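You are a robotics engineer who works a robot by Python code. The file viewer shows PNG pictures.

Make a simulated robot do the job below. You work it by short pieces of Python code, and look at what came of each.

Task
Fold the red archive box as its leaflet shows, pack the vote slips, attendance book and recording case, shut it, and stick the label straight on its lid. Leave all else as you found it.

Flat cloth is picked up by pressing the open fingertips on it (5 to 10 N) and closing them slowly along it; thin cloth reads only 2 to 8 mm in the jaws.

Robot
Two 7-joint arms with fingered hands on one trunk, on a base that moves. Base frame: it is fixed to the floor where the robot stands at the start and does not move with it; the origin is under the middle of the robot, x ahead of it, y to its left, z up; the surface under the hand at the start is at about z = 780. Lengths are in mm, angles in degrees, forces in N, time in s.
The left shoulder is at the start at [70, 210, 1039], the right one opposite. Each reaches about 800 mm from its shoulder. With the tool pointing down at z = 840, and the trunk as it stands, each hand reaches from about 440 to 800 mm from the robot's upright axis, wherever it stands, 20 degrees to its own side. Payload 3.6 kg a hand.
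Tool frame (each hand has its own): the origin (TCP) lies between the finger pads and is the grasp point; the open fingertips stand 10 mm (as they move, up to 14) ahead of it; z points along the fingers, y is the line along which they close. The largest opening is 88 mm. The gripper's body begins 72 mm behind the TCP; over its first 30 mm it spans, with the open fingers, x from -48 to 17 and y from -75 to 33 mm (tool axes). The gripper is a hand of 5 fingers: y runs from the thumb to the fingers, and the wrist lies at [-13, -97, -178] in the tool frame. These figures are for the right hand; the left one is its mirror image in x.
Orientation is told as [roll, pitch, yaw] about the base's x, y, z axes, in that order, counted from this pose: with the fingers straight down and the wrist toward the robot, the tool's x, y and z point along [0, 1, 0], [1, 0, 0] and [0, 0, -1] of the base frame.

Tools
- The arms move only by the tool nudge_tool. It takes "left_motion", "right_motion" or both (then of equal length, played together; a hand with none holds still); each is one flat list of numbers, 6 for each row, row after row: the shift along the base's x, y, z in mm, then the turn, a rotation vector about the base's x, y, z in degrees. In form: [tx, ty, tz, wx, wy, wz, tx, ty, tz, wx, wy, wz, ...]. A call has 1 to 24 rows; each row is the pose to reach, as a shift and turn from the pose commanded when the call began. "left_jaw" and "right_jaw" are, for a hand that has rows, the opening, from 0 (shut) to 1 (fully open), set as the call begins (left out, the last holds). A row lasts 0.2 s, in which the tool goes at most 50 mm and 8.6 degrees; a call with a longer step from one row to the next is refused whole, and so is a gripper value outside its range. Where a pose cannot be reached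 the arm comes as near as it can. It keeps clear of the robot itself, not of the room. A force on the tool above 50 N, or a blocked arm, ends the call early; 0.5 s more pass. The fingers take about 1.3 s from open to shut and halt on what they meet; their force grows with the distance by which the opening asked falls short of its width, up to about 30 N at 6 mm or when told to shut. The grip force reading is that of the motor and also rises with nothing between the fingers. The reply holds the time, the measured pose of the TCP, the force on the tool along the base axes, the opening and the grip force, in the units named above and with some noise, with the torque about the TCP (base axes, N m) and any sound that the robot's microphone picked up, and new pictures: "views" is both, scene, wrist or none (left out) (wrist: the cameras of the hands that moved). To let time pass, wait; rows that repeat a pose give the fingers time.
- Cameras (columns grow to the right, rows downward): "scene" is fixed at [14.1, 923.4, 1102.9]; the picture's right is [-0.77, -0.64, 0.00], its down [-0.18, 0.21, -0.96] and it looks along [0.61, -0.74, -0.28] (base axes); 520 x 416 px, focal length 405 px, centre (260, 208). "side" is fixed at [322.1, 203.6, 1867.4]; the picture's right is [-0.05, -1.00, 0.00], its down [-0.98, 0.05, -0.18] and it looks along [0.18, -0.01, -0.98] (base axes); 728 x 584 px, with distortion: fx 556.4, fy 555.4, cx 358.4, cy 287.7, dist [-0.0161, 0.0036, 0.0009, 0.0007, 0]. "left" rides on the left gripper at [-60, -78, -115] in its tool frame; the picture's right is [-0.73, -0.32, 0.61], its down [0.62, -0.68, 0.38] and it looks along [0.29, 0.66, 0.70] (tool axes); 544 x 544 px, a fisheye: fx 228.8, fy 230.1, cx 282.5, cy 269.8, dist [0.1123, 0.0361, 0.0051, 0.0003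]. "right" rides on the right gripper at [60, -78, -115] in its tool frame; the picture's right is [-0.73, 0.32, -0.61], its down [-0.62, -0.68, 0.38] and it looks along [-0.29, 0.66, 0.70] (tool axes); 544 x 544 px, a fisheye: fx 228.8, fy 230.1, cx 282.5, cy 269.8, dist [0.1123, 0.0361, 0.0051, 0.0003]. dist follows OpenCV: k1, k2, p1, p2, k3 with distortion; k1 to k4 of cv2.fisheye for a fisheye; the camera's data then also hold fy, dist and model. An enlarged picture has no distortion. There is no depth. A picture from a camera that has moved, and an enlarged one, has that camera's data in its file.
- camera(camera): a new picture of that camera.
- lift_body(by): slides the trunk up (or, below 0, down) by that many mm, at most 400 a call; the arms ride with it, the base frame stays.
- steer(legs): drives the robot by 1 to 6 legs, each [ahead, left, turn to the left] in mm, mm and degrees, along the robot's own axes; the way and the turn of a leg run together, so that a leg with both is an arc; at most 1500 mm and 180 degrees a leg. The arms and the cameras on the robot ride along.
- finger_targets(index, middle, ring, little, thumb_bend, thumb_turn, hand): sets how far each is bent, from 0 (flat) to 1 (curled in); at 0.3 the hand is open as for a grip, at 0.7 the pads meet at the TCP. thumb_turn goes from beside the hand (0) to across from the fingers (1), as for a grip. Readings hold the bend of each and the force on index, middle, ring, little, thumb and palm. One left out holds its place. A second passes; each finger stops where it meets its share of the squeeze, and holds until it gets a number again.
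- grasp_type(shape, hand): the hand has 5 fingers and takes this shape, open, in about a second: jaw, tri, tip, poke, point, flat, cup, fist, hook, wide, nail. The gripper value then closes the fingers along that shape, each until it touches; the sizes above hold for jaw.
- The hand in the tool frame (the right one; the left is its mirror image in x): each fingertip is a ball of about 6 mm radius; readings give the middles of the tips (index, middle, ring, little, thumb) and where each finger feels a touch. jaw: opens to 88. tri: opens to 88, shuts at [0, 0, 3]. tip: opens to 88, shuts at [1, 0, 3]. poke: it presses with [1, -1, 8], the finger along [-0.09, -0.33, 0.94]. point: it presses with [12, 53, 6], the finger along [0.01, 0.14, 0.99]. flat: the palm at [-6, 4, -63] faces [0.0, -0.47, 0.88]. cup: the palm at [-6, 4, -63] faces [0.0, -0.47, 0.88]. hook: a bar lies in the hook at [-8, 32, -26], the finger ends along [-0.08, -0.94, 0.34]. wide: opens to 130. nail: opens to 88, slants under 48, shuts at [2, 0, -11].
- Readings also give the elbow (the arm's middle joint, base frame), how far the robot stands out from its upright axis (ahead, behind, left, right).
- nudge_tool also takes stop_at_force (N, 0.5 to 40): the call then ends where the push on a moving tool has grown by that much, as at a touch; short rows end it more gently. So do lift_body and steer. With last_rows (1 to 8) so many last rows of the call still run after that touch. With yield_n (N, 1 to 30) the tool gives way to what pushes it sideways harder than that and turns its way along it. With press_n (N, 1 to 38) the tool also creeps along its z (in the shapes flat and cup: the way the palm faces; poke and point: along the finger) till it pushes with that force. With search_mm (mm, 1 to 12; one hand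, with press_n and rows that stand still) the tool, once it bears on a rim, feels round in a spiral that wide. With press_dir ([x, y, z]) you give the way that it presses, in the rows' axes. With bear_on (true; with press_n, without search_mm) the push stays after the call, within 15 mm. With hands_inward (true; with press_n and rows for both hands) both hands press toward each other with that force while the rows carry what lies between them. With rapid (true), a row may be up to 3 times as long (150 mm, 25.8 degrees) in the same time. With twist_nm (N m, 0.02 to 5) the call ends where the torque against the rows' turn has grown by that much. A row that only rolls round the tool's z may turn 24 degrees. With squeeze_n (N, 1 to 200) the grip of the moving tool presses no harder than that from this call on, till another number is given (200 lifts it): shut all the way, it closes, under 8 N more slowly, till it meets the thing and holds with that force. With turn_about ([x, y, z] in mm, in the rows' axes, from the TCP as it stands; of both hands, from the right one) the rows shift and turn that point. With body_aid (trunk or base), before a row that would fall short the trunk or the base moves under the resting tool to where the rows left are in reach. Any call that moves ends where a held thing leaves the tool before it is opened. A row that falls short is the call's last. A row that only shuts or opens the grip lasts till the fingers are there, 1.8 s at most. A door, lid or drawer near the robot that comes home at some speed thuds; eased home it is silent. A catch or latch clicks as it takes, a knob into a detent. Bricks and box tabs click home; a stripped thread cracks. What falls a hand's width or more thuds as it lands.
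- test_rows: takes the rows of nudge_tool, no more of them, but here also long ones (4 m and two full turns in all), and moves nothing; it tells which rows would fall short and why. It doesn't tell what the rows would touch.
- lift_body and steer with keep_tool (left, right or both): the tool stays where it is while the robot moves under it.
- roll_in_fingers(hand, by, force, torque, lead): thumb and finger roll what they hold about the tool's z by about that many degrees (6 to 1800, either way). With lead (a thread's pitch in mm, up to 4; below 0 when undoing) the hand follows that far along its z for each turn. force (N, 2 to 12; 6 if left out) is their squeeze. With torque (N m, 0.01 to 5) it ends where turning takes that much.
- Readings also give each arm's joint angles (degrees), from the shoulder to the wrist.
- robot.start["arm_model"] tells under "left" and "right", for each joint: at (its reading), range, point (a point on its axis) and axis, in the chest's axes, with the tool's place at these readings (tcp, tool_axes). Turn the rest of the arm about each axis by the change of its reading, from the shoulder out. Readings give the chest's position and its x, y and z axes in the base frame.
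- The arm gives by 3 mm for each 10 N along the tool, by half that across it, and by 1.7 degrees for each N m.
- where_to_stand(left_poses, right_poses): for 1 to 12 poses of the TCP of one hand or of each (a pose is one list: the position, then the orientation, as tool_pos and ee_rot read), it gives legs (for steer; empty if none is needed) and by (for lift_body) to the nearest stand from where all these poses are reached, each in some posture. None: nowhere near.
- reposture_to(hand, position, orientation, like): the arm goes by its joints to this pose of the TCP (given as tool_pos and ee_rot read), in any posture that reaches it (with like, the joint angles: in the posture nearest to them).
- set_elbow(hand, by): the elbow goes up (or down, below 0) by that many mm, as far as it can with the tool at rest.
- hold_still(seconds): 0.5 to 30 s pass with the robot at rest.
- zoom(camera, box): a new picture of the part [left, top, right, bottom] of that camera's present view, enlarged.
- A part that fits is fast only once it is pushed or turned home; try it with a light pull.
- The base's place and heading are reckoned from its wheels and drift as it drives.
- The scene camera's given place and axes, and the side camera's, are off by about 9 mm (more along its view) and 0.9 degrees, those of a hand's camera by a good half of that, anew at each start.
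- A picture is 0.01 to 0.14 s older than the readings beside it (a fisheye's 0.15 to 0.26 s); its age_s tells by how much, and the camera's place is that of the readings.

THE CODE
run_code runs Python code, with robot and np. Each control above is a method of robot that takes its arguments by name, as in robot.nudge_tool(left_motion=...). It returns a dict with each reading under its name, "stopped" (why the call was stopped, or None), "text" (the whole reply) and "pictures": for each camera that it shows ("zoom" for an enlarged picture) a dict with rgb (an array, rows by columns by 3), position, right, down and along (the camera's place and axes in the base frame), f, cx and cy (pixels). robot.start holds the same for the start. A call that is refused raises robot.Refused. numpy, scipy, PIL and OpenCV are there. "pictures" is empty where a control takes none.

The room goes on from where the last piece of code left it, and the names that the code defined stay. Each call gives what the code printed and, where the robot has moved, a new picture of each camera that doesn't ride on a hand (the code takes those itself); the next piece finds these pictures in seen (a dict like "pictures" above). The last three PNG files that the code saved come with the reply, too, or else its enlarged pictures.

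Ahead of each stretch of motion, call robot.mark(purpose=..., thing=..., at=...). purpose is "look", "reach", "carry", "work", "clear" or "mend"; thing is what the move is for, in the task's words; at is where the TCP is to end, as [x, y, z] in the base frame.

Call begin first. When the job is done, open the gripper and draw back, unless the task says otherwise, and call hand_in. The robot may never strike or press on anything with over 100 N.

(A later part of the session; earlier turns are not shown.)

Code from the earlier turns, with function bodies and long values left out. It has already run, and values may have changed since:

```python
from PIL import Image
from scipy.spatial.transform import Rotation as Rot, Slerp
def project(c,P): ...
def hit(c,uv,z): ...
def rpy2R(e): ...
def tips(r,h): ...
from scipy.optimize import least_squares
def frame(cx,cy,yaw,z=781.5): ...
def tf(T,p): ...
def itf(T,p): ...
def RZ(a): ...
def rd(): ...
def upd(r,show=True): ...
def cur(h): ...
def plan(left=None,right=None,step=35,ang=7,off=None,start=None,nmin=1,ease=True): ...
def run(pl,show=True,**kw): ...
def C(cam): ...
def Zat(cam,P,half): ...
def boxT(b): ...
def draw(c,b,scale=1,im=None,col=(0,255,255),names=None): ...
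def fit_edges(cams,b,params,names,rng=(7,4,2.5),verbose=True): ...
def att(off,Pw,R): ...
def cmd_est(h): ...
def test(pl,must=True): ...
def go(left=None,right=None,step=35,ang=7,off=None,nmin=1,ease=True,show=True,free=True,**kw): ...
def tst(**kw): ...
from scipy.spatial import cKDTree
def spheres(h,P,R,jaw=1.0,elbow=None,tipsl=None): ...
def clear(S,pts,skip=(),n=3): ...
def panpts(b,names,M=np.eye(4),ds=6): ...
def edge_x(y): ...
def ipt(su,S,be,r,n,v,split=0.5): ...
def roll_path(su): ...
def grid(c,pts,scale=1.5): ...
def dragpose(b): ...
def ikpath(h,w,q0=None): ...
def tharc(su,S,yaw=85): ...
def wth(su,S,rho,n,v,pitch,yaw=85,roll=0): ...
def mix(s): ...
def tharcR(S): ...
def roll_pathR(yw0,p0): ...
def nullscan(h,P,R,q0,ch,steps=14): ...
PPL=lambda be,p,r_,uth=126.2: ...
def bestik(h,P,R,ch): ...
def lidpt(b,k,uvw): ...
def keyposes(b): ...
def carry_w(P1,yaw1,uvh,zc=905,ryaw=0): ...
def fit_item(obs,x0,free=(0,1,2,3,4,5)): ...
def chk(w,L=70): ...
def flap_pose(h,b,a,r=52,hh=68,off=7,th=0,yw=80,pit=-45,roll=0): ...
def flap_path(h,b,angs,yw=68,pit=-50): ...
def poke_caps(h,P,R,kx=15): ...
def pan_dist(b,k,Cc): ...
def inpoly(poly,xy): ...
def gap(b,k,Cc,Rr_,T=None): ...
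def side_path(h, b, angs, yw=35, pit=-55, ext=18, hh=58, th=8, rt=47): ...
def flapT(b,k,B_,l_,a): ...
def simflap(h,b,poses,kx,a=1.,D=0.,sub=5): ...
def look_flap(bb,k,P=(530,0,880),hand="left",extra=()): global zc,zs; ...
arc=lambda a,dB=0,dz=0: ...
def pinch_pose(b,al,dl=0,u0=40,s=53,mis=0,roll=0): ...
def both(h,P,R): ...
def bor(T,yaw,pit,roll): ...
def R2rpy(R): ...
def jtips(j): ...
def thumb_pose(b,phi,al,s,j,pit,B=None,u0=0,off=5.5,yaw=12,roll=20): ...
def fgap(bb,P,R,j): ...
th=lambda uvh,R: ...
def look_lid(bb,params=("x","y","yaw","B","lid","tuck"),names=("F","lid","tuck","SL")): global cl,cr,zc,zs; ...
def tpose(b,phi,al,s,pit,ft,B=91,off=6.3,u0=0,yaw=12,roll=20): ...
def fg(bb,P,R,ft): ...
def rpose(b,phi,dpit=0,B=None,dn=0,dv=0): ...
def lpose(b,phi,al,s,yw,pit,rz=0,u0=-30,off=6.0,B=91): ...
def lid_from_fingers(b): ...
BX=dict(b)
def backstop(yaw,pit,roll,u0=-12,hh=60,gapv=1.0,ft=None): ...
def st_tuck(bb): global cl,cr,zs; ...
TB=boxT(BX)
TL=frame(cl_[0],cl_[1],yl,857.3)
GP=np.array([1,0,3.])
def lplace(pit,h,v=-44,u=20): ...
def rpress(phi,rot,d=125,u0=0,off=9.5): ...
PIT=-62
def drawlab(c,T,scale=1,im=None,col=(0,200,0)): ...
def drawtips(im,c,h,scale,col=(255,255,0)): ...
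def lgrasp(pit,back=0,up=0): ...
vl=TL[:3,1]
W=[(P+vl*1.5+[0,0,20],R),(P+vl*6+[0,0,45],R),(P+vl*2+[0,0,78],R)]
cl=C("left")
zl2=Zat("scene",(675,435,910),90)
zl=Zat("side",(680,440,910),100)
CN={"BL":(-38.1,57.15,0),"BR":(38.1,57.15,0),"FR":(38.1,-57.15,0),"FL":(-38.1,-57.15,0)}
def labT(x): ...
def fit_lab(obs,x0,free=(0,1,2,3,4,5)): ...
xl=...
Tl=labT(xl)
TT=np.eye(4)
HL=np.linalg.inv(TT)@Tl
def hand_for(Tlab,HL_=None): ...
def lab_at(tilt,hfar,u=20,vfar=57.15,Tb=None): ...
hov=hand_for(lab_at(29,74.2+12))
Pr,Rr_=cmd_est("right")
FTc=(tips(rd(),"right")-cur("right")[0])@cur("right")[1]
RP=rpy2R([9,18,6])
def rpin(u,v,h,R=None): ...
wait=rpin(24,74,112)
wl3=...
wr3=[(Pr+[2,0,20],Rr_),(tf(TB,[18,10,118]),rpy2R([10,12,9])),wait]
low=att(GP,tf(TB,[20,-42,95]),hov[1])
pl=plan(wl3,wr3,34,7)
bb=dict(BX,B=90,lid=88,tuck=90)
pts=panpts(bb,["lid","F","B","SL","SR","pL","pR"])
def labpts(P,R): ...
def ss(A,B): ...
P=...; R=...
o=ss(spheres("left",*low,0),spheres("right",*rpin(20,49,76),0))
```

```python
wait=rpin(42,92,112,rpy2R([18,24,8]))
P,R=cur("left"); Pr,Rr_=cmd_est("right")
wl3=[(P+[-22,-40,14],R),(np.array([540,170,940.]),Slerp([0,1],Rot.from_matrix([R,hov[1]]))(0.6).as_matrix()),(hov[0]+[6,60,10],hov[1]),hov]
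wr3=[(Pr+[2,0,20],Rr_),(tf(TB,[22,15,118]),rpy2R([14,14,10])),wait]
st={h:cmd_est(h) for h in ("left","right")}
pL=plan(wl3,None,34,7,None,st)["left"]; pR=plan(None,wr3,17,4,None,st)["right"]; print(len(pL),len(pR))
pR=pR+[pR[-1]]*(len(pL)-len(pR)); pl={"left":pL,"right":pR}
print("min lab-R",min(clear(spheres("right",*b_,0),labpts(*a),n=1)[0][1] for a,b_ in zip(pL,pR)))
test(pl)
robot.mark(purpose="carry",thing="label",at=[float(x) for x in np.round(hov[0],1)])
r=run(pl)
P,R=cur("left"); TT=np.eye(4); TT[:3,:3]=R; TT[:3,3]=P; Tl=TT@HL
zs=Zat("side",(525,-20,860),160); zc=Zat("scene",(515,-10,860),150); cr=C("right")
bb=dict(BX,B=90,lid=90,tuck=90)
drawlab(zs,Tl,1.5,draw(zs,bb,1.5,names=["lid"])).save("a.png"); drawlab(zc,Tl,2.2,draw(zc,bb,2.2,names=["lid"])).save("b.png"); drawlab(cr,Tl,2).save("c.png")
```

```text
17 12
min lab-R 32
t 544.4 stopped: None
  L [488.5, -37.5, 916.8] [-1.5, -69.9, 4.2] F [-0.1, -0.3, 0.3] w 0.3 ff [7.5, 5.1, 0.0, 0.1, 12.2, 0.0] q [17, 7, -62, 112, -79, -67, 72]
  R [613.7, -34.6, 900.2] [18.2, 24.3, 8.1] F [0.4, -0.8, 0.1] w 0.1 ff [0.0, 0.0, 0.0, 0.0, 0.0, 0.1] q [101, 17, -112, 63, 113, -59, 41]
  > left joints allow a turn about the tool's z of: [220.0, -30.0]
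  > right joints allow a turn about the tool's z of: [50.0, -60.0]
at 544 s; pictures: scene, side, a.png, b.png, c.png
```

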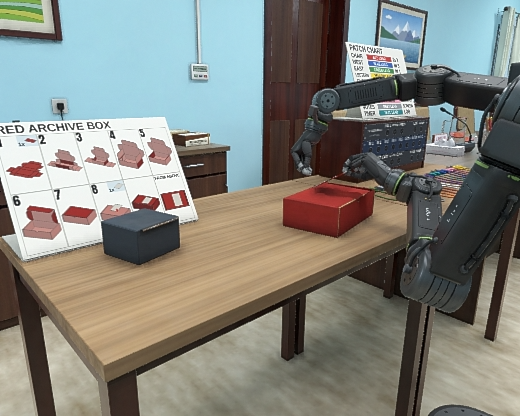

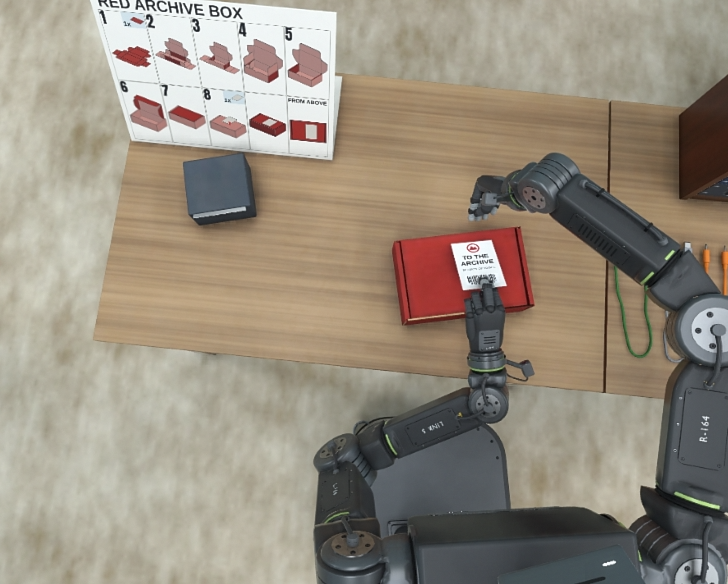

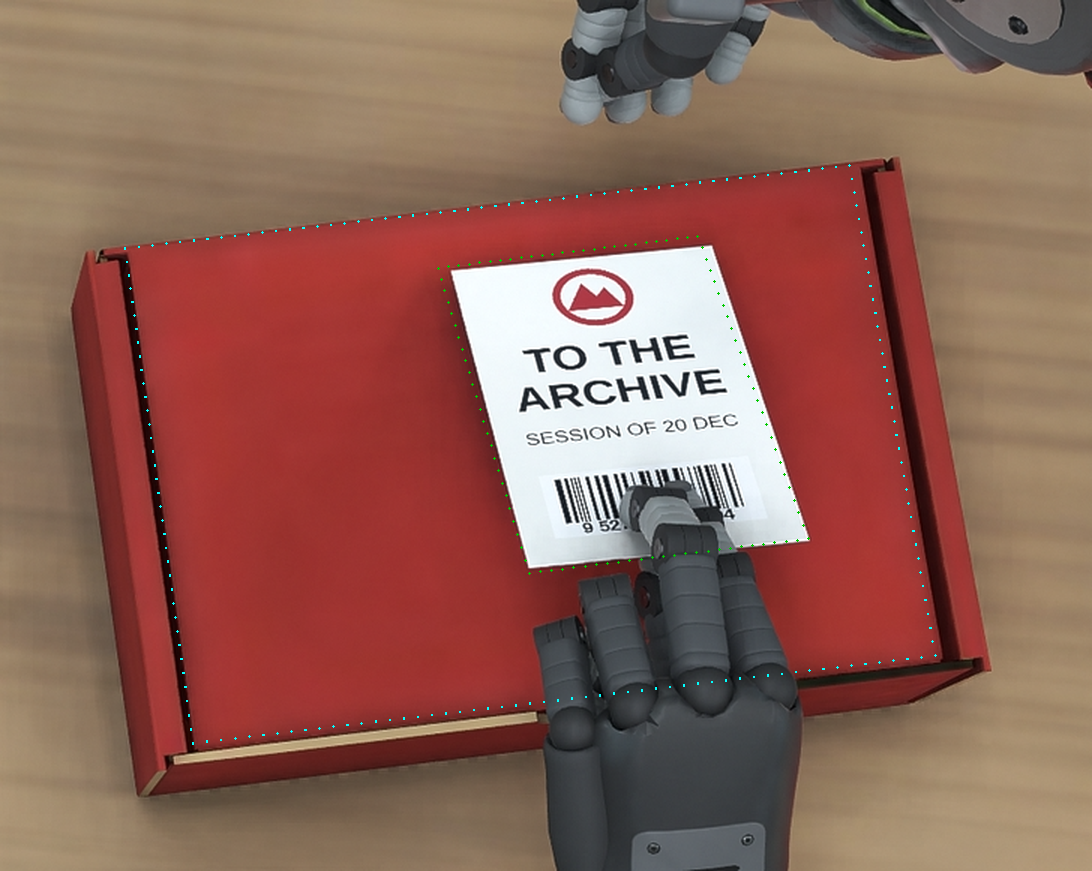

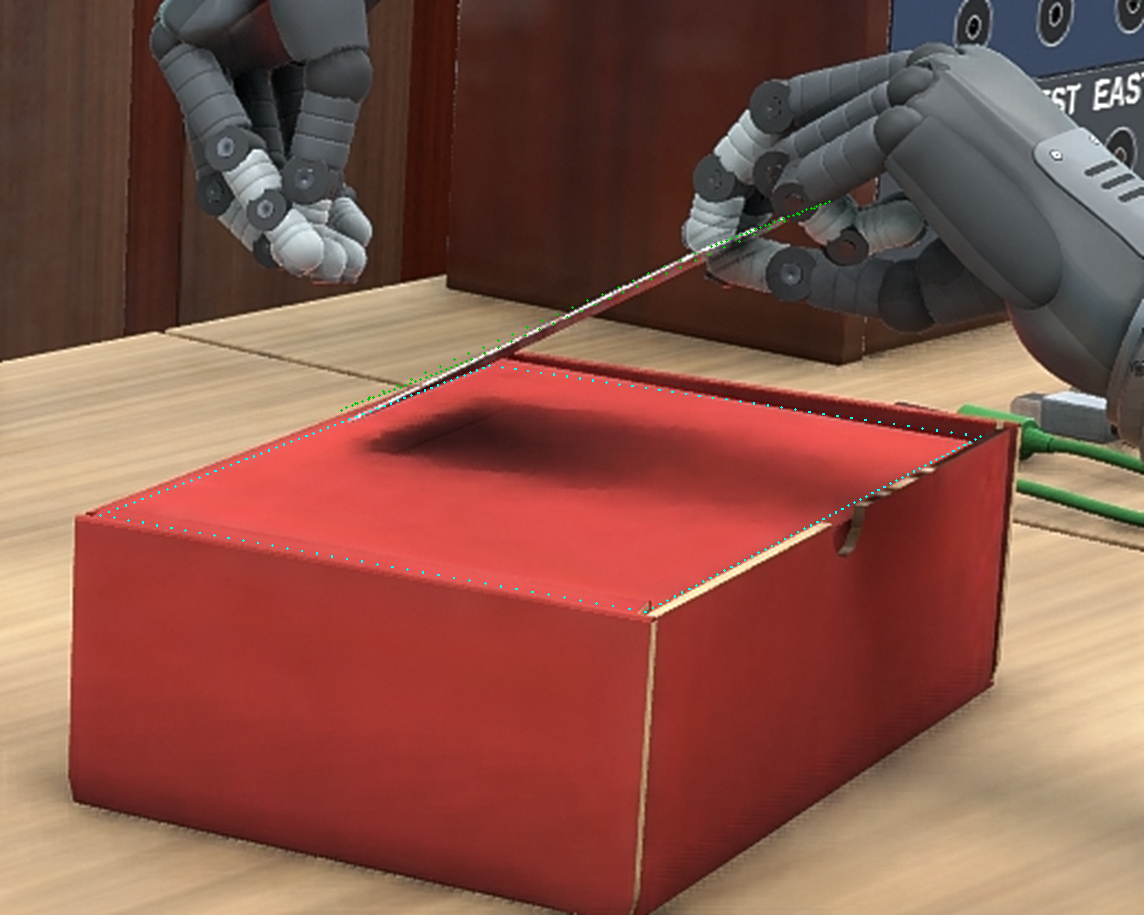

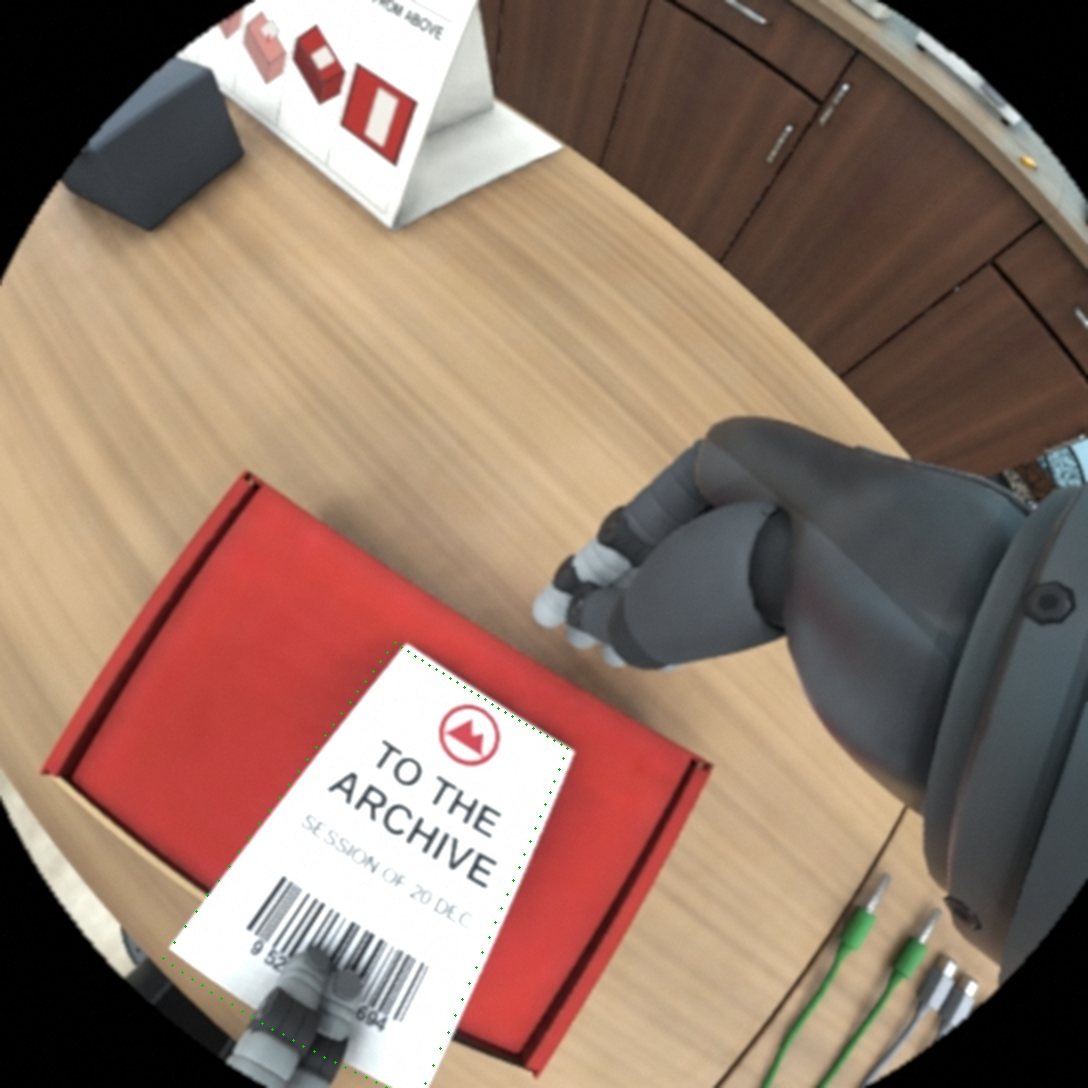

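```python
xl=fit_lab([(zs,1.5,"BL",(451,270)),(zs,1.5,"BR",(711,245)),(zs,1.5,"FR",(809,540)),(zs,1.5,"FL",(528,568)),(zc,2.2,"BL",(347,421))],[530,-35,893,4,29,0])
xl2=fit_lab([(zs,1.5,"BL",(451,270)),(zs,1.5,"BR",(711,245)),(zs,1.5,"FR",(809,540)),(zs,1.5,"FL",(528,568)),(zc,2.2,"BL",(347,421)),(cr,2,"BL",(405,643)),(cr,2,"BR",(574,749)),(cr,2,"FL",(169,947))],xl)
K=[(88,251),(898,157),(991,670),(157,768)]
Wc=np.array([hit(zs,(np.array(k)+0.5)/1.5-0.5,780+77.5) for k in K]); print(np.round(itf(TB,Wc),1)); print("centre",np.round(Wc.mean(0),1))
for i in range(4):
    d=Wc[(i+1)%4]-Wc[i]; print(round((np.degrees(np.arctan2(d[1],d[0]))+45)%90-45,2),round(np.linalg.norm(d),1))
b=fit_edges([zs,zc],dict(BX,B=90,lid=90,tuck=90),["x","y","yaw"],["SL","SR","F","B","pL","pR"],rng=(5,3,2))
Tl=labT(xl); print("label corners in box",np.round(itf(TB,tf(Tl,np.array(list(CN.values()),float))),1))
print("tips in label",np.round(itf(Tl,tips(rd(),"left"))[[0,1,4]],1))
P,R=cur("left"); print("tips tool",np.round((tips(rd(),"left")-P)@R,1))
```

```text
label x,y,z,yaw,tilt,roll [527.2 -35.6 893.6   1.7  30.6  -1.3] res [-0.3 -0.1  0.1 -0.1  0.1  0.2 -0.  -0.1  0.3  0.1]
label x,y,z,yaw,tilt,roll [527.8 -35.2 892.9   2.1  30.1  -1.1] res [-1.1 -0.8 -0.8 -1.1 -0.5 -0.2 -0.4 -0.2 -0.8  0.2  0.3  1.3 -0.5  2.   0.7  0.7]
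[[-119.    75.    77.5]
 [ 121.2   75.4   77.5]
 [ 121.8  -78.    77.5]
 [-119.2  -77.8   77.5]]
centre [519.1 -16.9 857.5]
3.87 240.2
3.99 153.4
3.72 241.0
3.68 152.8
fit n=410 med=0.47 {'x': 520.0, 'y': -16.1, 'yaw': 4.0}
label corners in box [[-16.   55.5  83.8]
 [ 60.2  53.7  85.2]
 [ 56.7 -44.6 143.4]
 [-19.5 -42.8 142. ]]
tips in label [[  4.1 -42.1   3.3]
 [ -5.6 -44.4   3.4]
 [  0.7 -42.6  -4.6]]
tips tool [[ -3.4   2.5   3.5]
 [  6.4   2.9   1.4]
 [ 21.2  -3.8 -55.3]
 [ 30.9  -4.9 -59.6]
 [ -0.   -5.2   1.6]]
at 544 s; pictures: none, as the robot has not moved
```

```python
BX.update(x=519.3,y=-16.7,yaw=3.85,B=90,lid=90,tuck=90); TB=boxT(BX)
P,R=cur("left"); TT=np.eye(4); TT[:3,:3]=R; TT[:3,3]=P; HL=np.linalg.inv(TT)@labT(xl)
h1=hand_for(lab_at(30,78)); h2=hand_for(lab_at(30,74.3)); print(np.round(h2[0]-P,1),np.round(R2rpy(h2[1]),1))
def arc(th,base=None,th0=30,L=100.):
    base=h2 if base is None else base; a,b_=np.radians([th0,th]); return (base[0]+TB[:3,:3]@[0,-L*(np.cos(b_)-np.cos(a)),L*(np.sin(b_)-np.sin(a))],base[1])
robot.mark(purpose="carry",thing="label",at=[float(x) for x in np.round(arc(13)[0],1)])
r=go(left=[h1,h2,arc(27),arc(23)],step=4,ang=1.5)
def look_label():
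    global zs,zc,cr
    zs=Zat("side",(525,-20,860),160); zc=Zat("scene",(515,-10,860),150); cr=C("right")
look_label(); Tl=lab_at(23,74.3)
drawlab(zs,Tl,1.5).save("a.png"); drawlab(zc,Tl,2.2).save("b.png"); drawlab(cr,Tl,2).save("c.png")
P,R=cur("left"); print("tips tool",np.round((tips(rd(),"left")-P)@R,1)); print(np.round(arc(23)[0],1))
```

```text
[  1.   -2.  -11.1] [  1.7 -70.5   2.7]
t 546.2 stopped: None
  L [485.1, -39.9, 893.6] [1.6, -70.4, 2.2] F [0.7, -0.4, 0.2] w 0.2 ff [6.2, 5.6, 0.0, 0.0, 11.6, 0.0] q [16, 7, -64, 108, -84, -68, 76]
  R [614.0, -34.4, 900.2] [18.2, 24.3, 8.1] F [0.3, 0.2, 0.6] w 0.1 ff [0.0, 0.0, 0.0, 0.0, 0.1, 0.1] q [101, 17, -112, 63, 113, -59, 41]
  > left joints allow a turn about the tool's z of: [220.0, -30.0]
tips tool [[ -6.9   3.1   2.8]
 [  9.6   2.8   2. ]
 [ 21.2  -3.8 -55.3]
 [ 30.9  -4.9 -59.6]
 [  1.1  -5.6   2. ]]
[484.  -39.9 894.7]
at 546 s; pictures: scene, side, a.png, b.png, c.png
```

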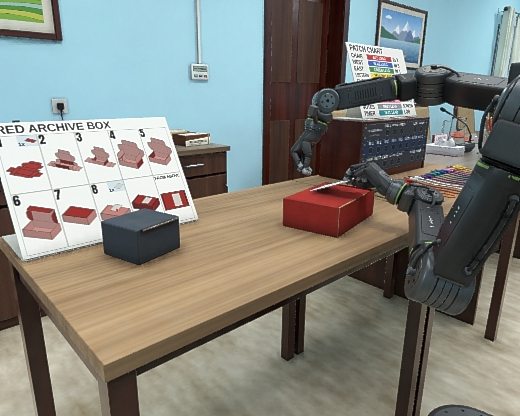

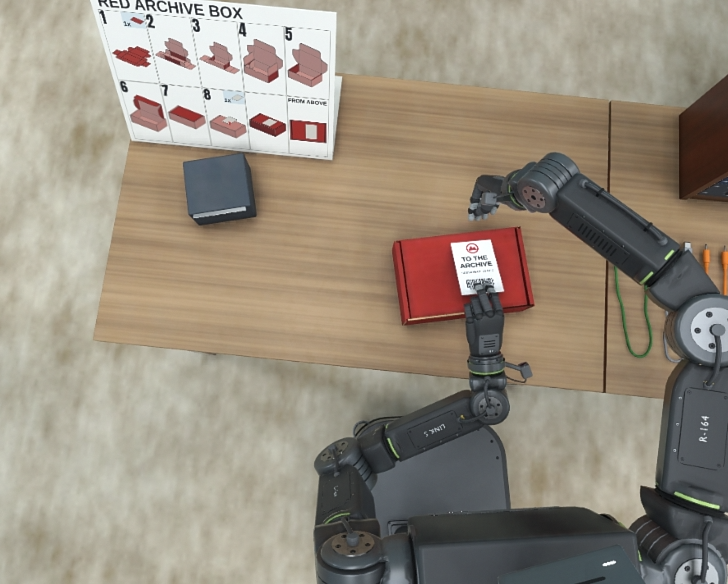

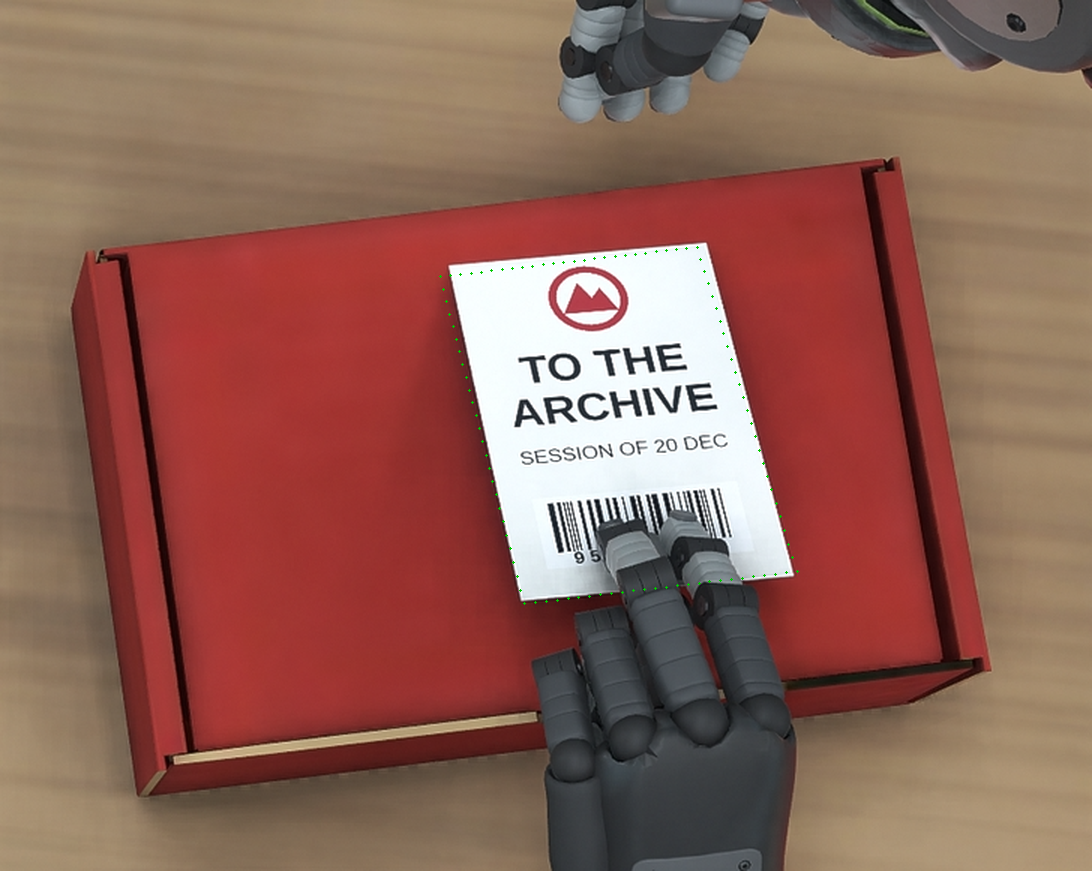

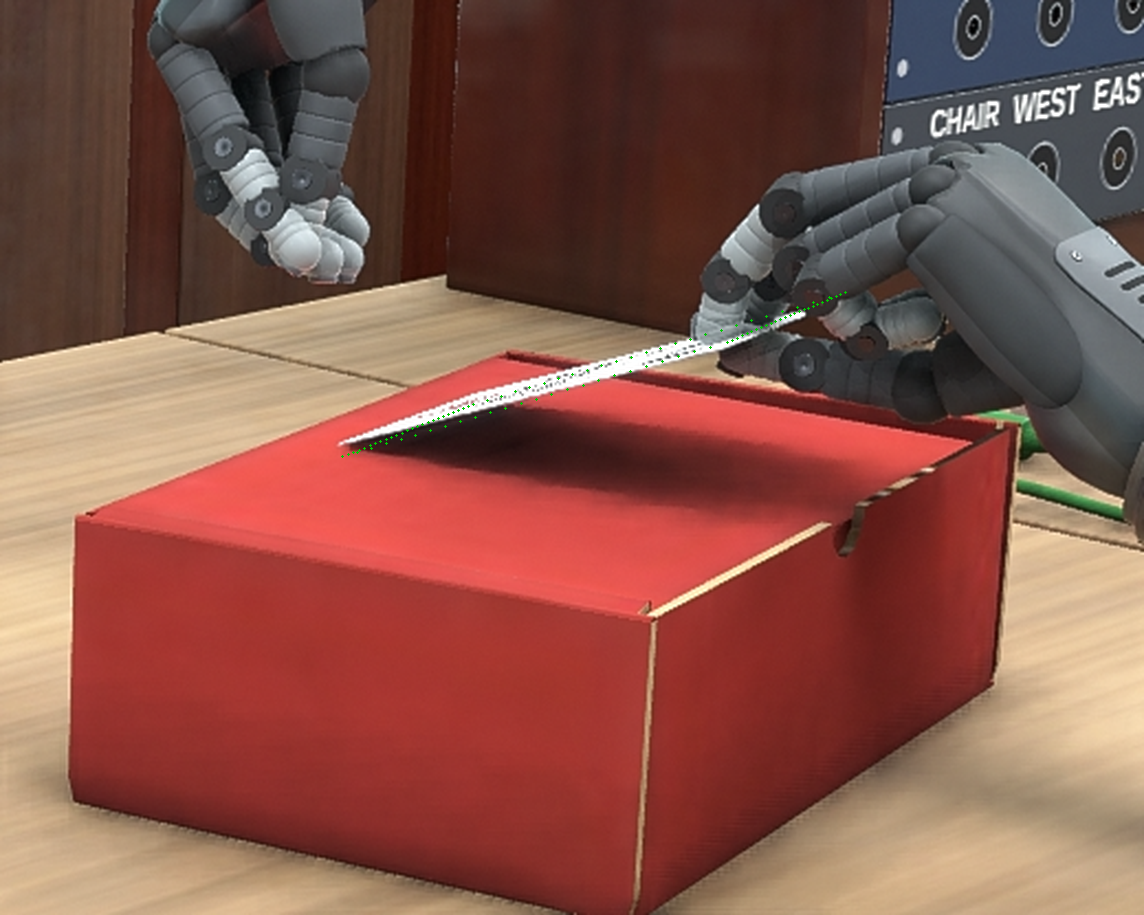

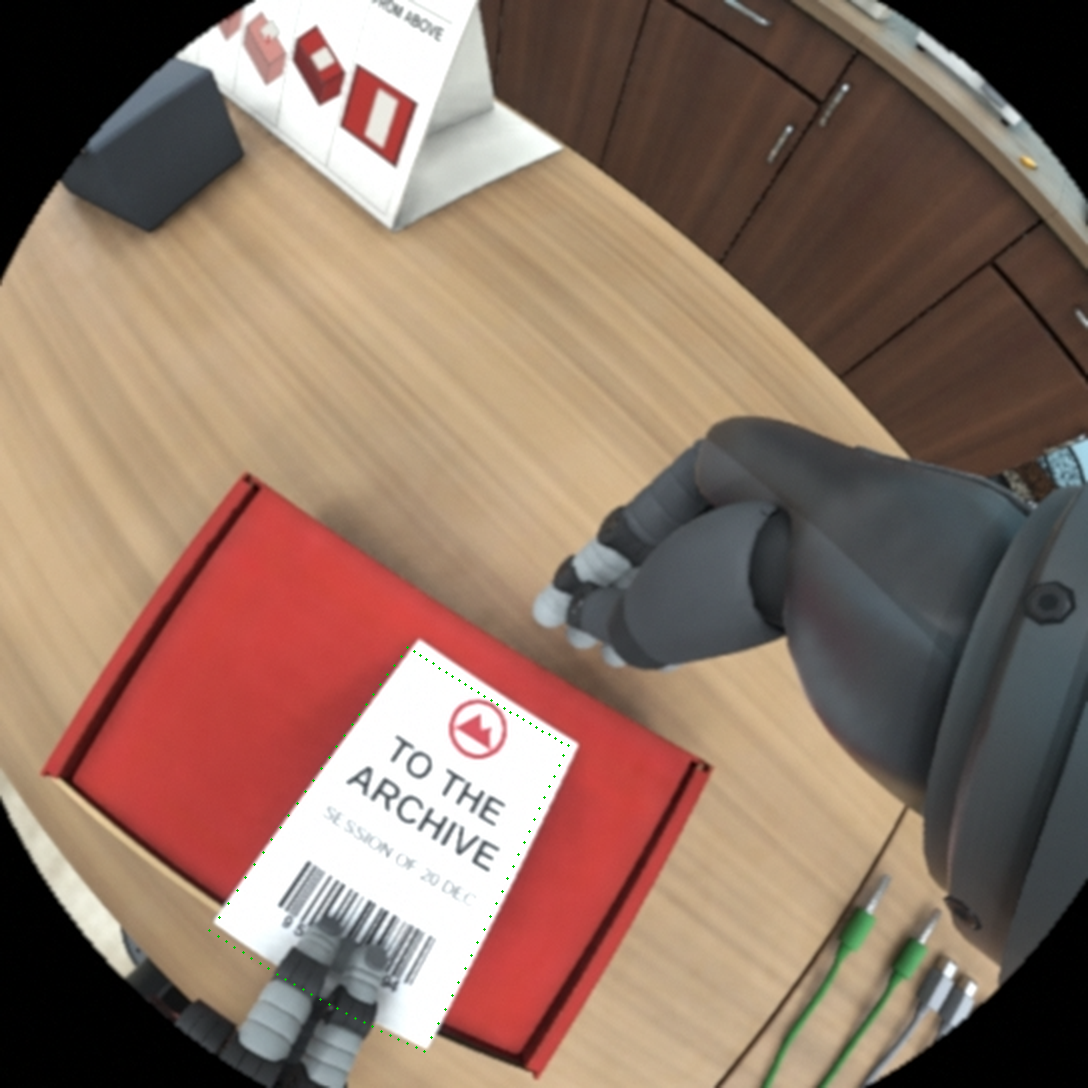

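```python
xl=fit_lab([(zs,1.5,"BL",(449,265)),(zs,1.5,"BR",(706,242)),(zs,1.5,"FR",(793,575)),(zs,1.5,"FL",(521,600)),(zc,2.2,"BL",(338,445))],[527,-35,877,3,22,0])
Tl=labT(xl); print("label corners in box",np.round(itf(TB,tf(Tl,np.array(list(CN.values()),float))),1))
print("tips in label",np.round(itf(Tl,tips(rd(),"left"))[[0,1,4]],1)); print("tips in box",np.round(itf(TB,tips(rd(),"left"))[[0,1,4]],1))
```

```text
label x,y,z,yaw,tilt,roll [526.3 -37.2 877.    2.3  21.1   0.2] res [-0.2 -0.1  0.1  0.   0.3  0.1 -0.1 -0.   0.   0. ]
label corners in box [[-15.7  60.   76.6]
 [ 60.4  57.8  76.4]
 [ 57.5 -48.8 117.5]
 [-18.7 -46.6 117.7]]
tips in label [[  7.9 -41.6   3.8]
 [ -8.5 -42.8   3.5]
 [ -0.  -42.3  -4.9]]
tips in box [[ 27.8 -32.  115.5]
 [ 11.3 -32.8 115.7]
 [ 19.7 -35.7 107.7]]
at 546 s; pictures: none, as the robot has not moved
```

```python
P,R=cur("left"); far=tf(Tl,[0,57.15,0]); pin=tf(Tl,[0,-42.3,0]); L=99.5
Rz=RZ(1.7); Rn=Rz@R
def pinch_at(th,du=0,dv=0): 
    a=np.radians(th); return far+TB[:3,:3]@[du,-L*np.cos(a)+dv,L*np.sin(a)]
off_=R.T@(pin-P)
wl4=[att(off_,pinch_at(17,-0.6,-0.6),RZ(1.0)@R),att(off_,pinch_at(12.3,0,-1.2),Rn)]
RP=rpy2R([10,18,6])
wr4=[rpin(30,66,96,rpy2R([13,20,7])),rpin(22,51,83.0)]
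print(np.round(itf(TB,wr4[-1][0]+FTc@RP.T),1))
robot.mark(purpose="carry",thing="label",at=[float(x) for x in np.round(wl4[-1][0],1)])
r=go(left=wl4,right=wr4,step=8,ang=2)
look_label(); Tl_=lab_at(12.3,76.5,22.3,57.7)
drawlab(zs,Tl_,1.5).save("a.png"); drawlab(zc,Tl_,2.2).save("b.png"); drawlab(cr,Tl_,2).save("c.png")
print("L tips",np.round(itf(TB,tips(rd(),"left"))[[0,1,4]],1)); print("R tips",np.round(itf(TB,tips(rd(),"right")),1))
```

```text
[[ 0.7 49.4 90.9]
 [15.5 50.7 88.6]
 [28.5 51.3 89.4]
 [41.3 56.  95.7]
 [ 6.8 55.7 91.6]]
t 548.4 stopped: None
  L [479.6, -42.6, 879.0] [1.9, -70.4, 4.0] F [0.1, -0.2, 1.0] w 0.2 ff [6.1, 7.0, 0.0, 0.1, 12.6, 0.0] q [15, 6, -65, 105, -87, -70, 79]
  R [570.8, -19.8, 875.1] [10.3, 17.9, 6.1] F [1.2, 0.1, 0.2] w 0.1 ff [0.0, 0.0, 0.0, 0.0, 0.1, 0.0] q [108, 18, -122, 84, 99, -49, 62]
  > left joints allow a turn about the tool's z of: [220.0, -20.0]
  > right joints allow a turn about the tool's z of: [60.0, -90.0]
L tips [[ 30.  -37.4 100.9]
 [ 17.9 -39.3 101.1]
 [ 23.8 -40.5  93.7]]
R tips [[ 1.2 50.4 93.1]
 [14.9 52.5 90.6]
 [28.8 53.2 90.4]
 [41.8 57.  97.8]
 [ 7.3 56.7 93.8]]
at 548 s; pictures: scene, side, a.png, b.png, c.png
```

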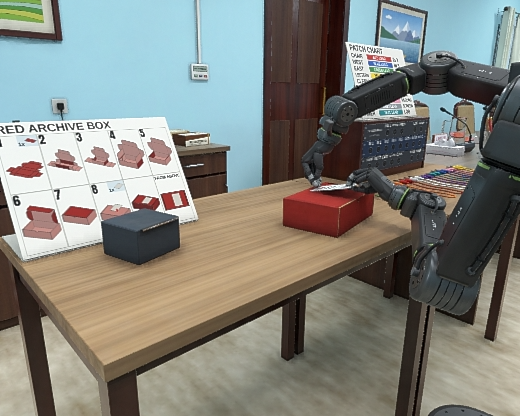

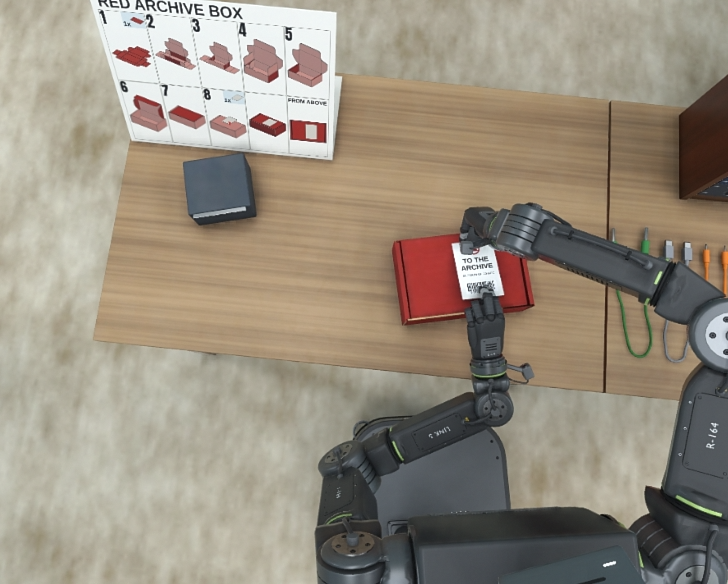

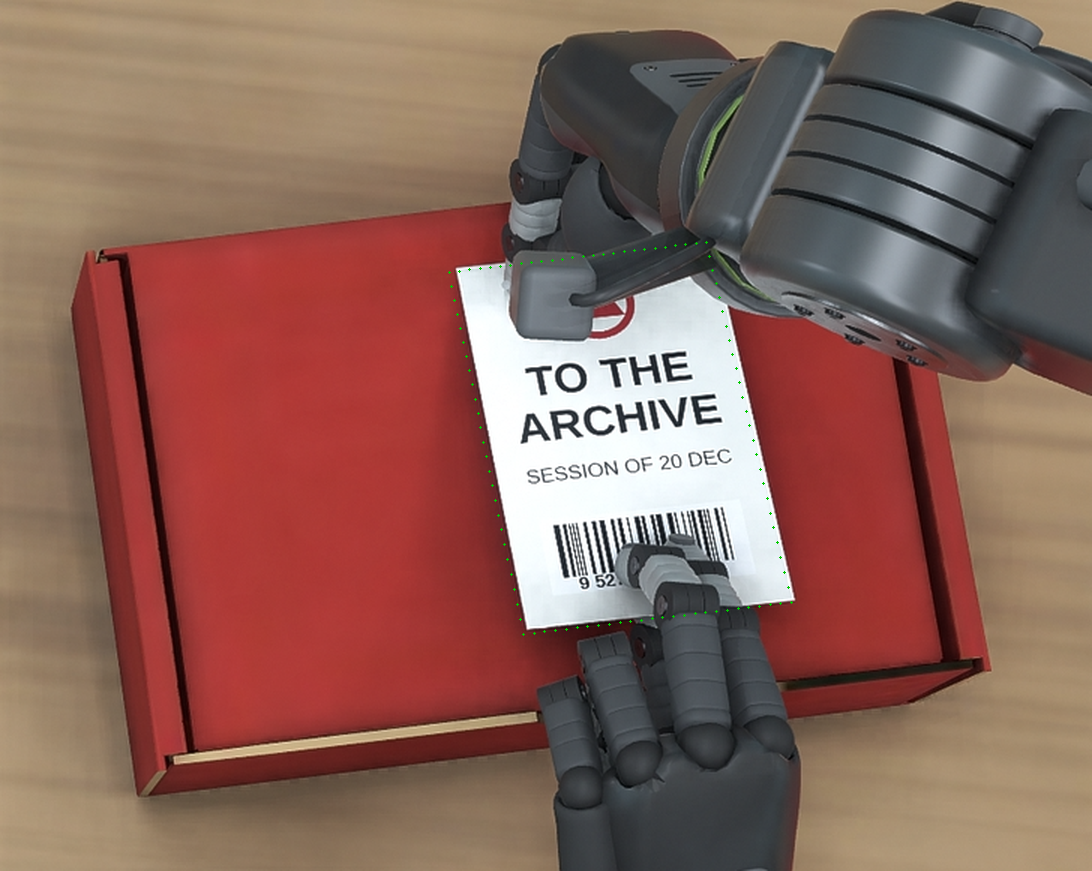

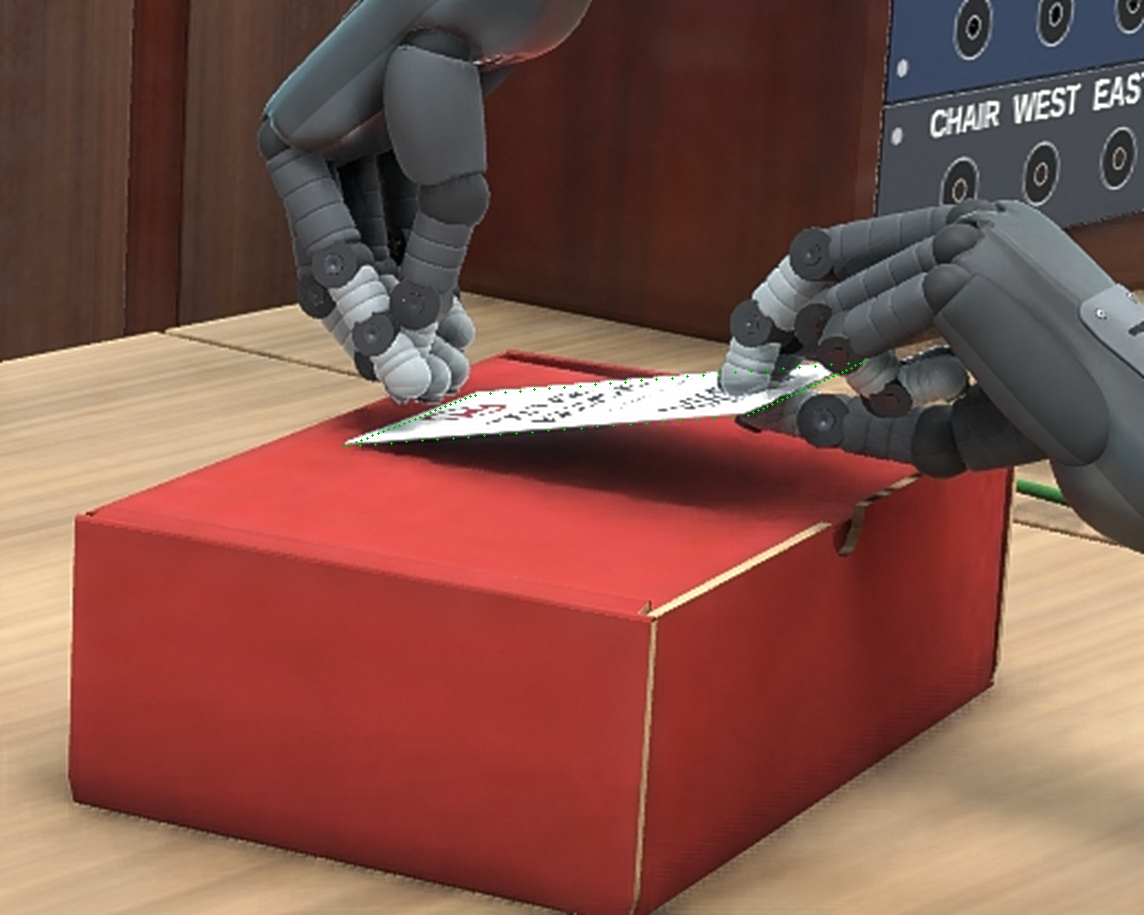

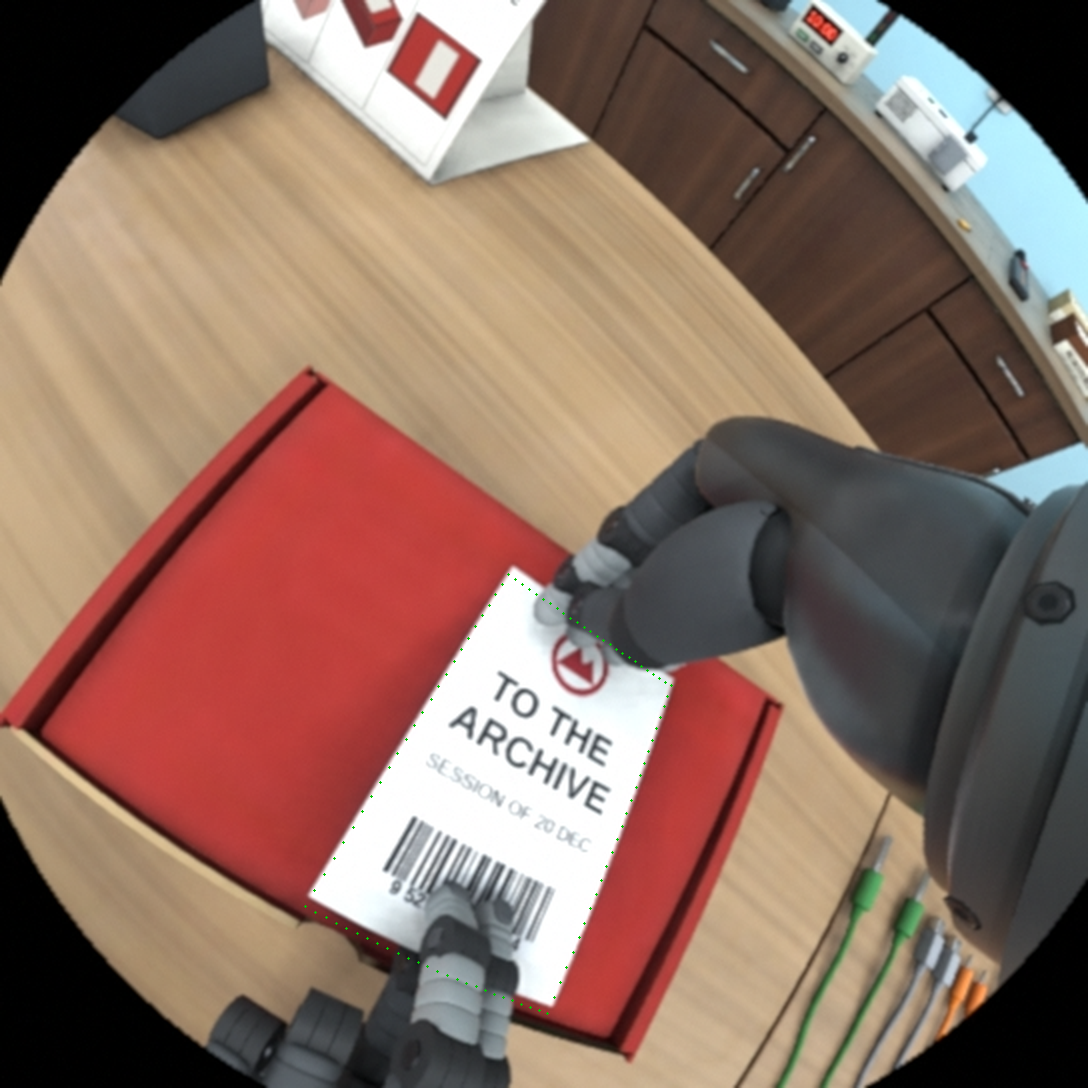

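```python
robot.mark(purpose="work",thing="label",at=[float(x) for x in np.round(cur("right")[0]+[-3,-2,-7],1)])
dxy=TB[:3,:3]@[2,-3,0]
rows=[]
for k,z in zip((0.5,1,1,1,1,1,1,1,1,1,1),(1.8,3.6,4.4,5.1,5.7,6.3,6.9,7.5,8.1,8.7,9.3)): rows+=[dxy[0]*k,dxy[1]*k,-z,0,0,0]
r=upd(robot.nudge_tool(right_motion=[float(x) for x in rows],stop_at_force=1.5))
print("R tips",np.round(itf(TB,tips(rd(),"right")),1))
look_label(); drawlab(zs,Tl_,1.5).save("a.png"); drawlab(zc,Tl_,2.2).save("b.png")
```

```text
t 550.1 stopped: stopped in row 6 (right hand): the force on the tool changed by as much as was asked; the commanded pose now lies on the row's line, as far along as the tool got
  L [479.4, -42.6, 879.1] [1.9, -70.3, 3.8] F [-0.3, 1.1, 0.3] w 0.2 ff [5.6, 6.6, 0.0, 0.0, 11.9, 0.1] q [15, 6, -65, 105, -87, -70, 79]
  R [565.8, -23.7, 870.1] [10.3, 17.9, 6.1] F [0.1, 1.1, 1.3] w 0.1 ff [0.0, 0.0, 0.2, 0.0, 0.1, 0.0] q [108, 19, -122, 85, 98, -49, 63]
  > right joints allow a turn about the tool's z of: [70.0, -90.0]
  > stopped in row 6 (right hand): the force on the tool changed by as much as was asked; the commanded pose now lies on the row's line, as far along as the tool got
R tips [[ 4.8 45.2 88.1]
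 [18.5 47.2 85.6]
 [32.4 47.9 85.4]
 [45.4 51.8 92.8]
 [10.8 52.3 88.7]]
at 550 s; pictures: scene, side, a.png, b.png
```

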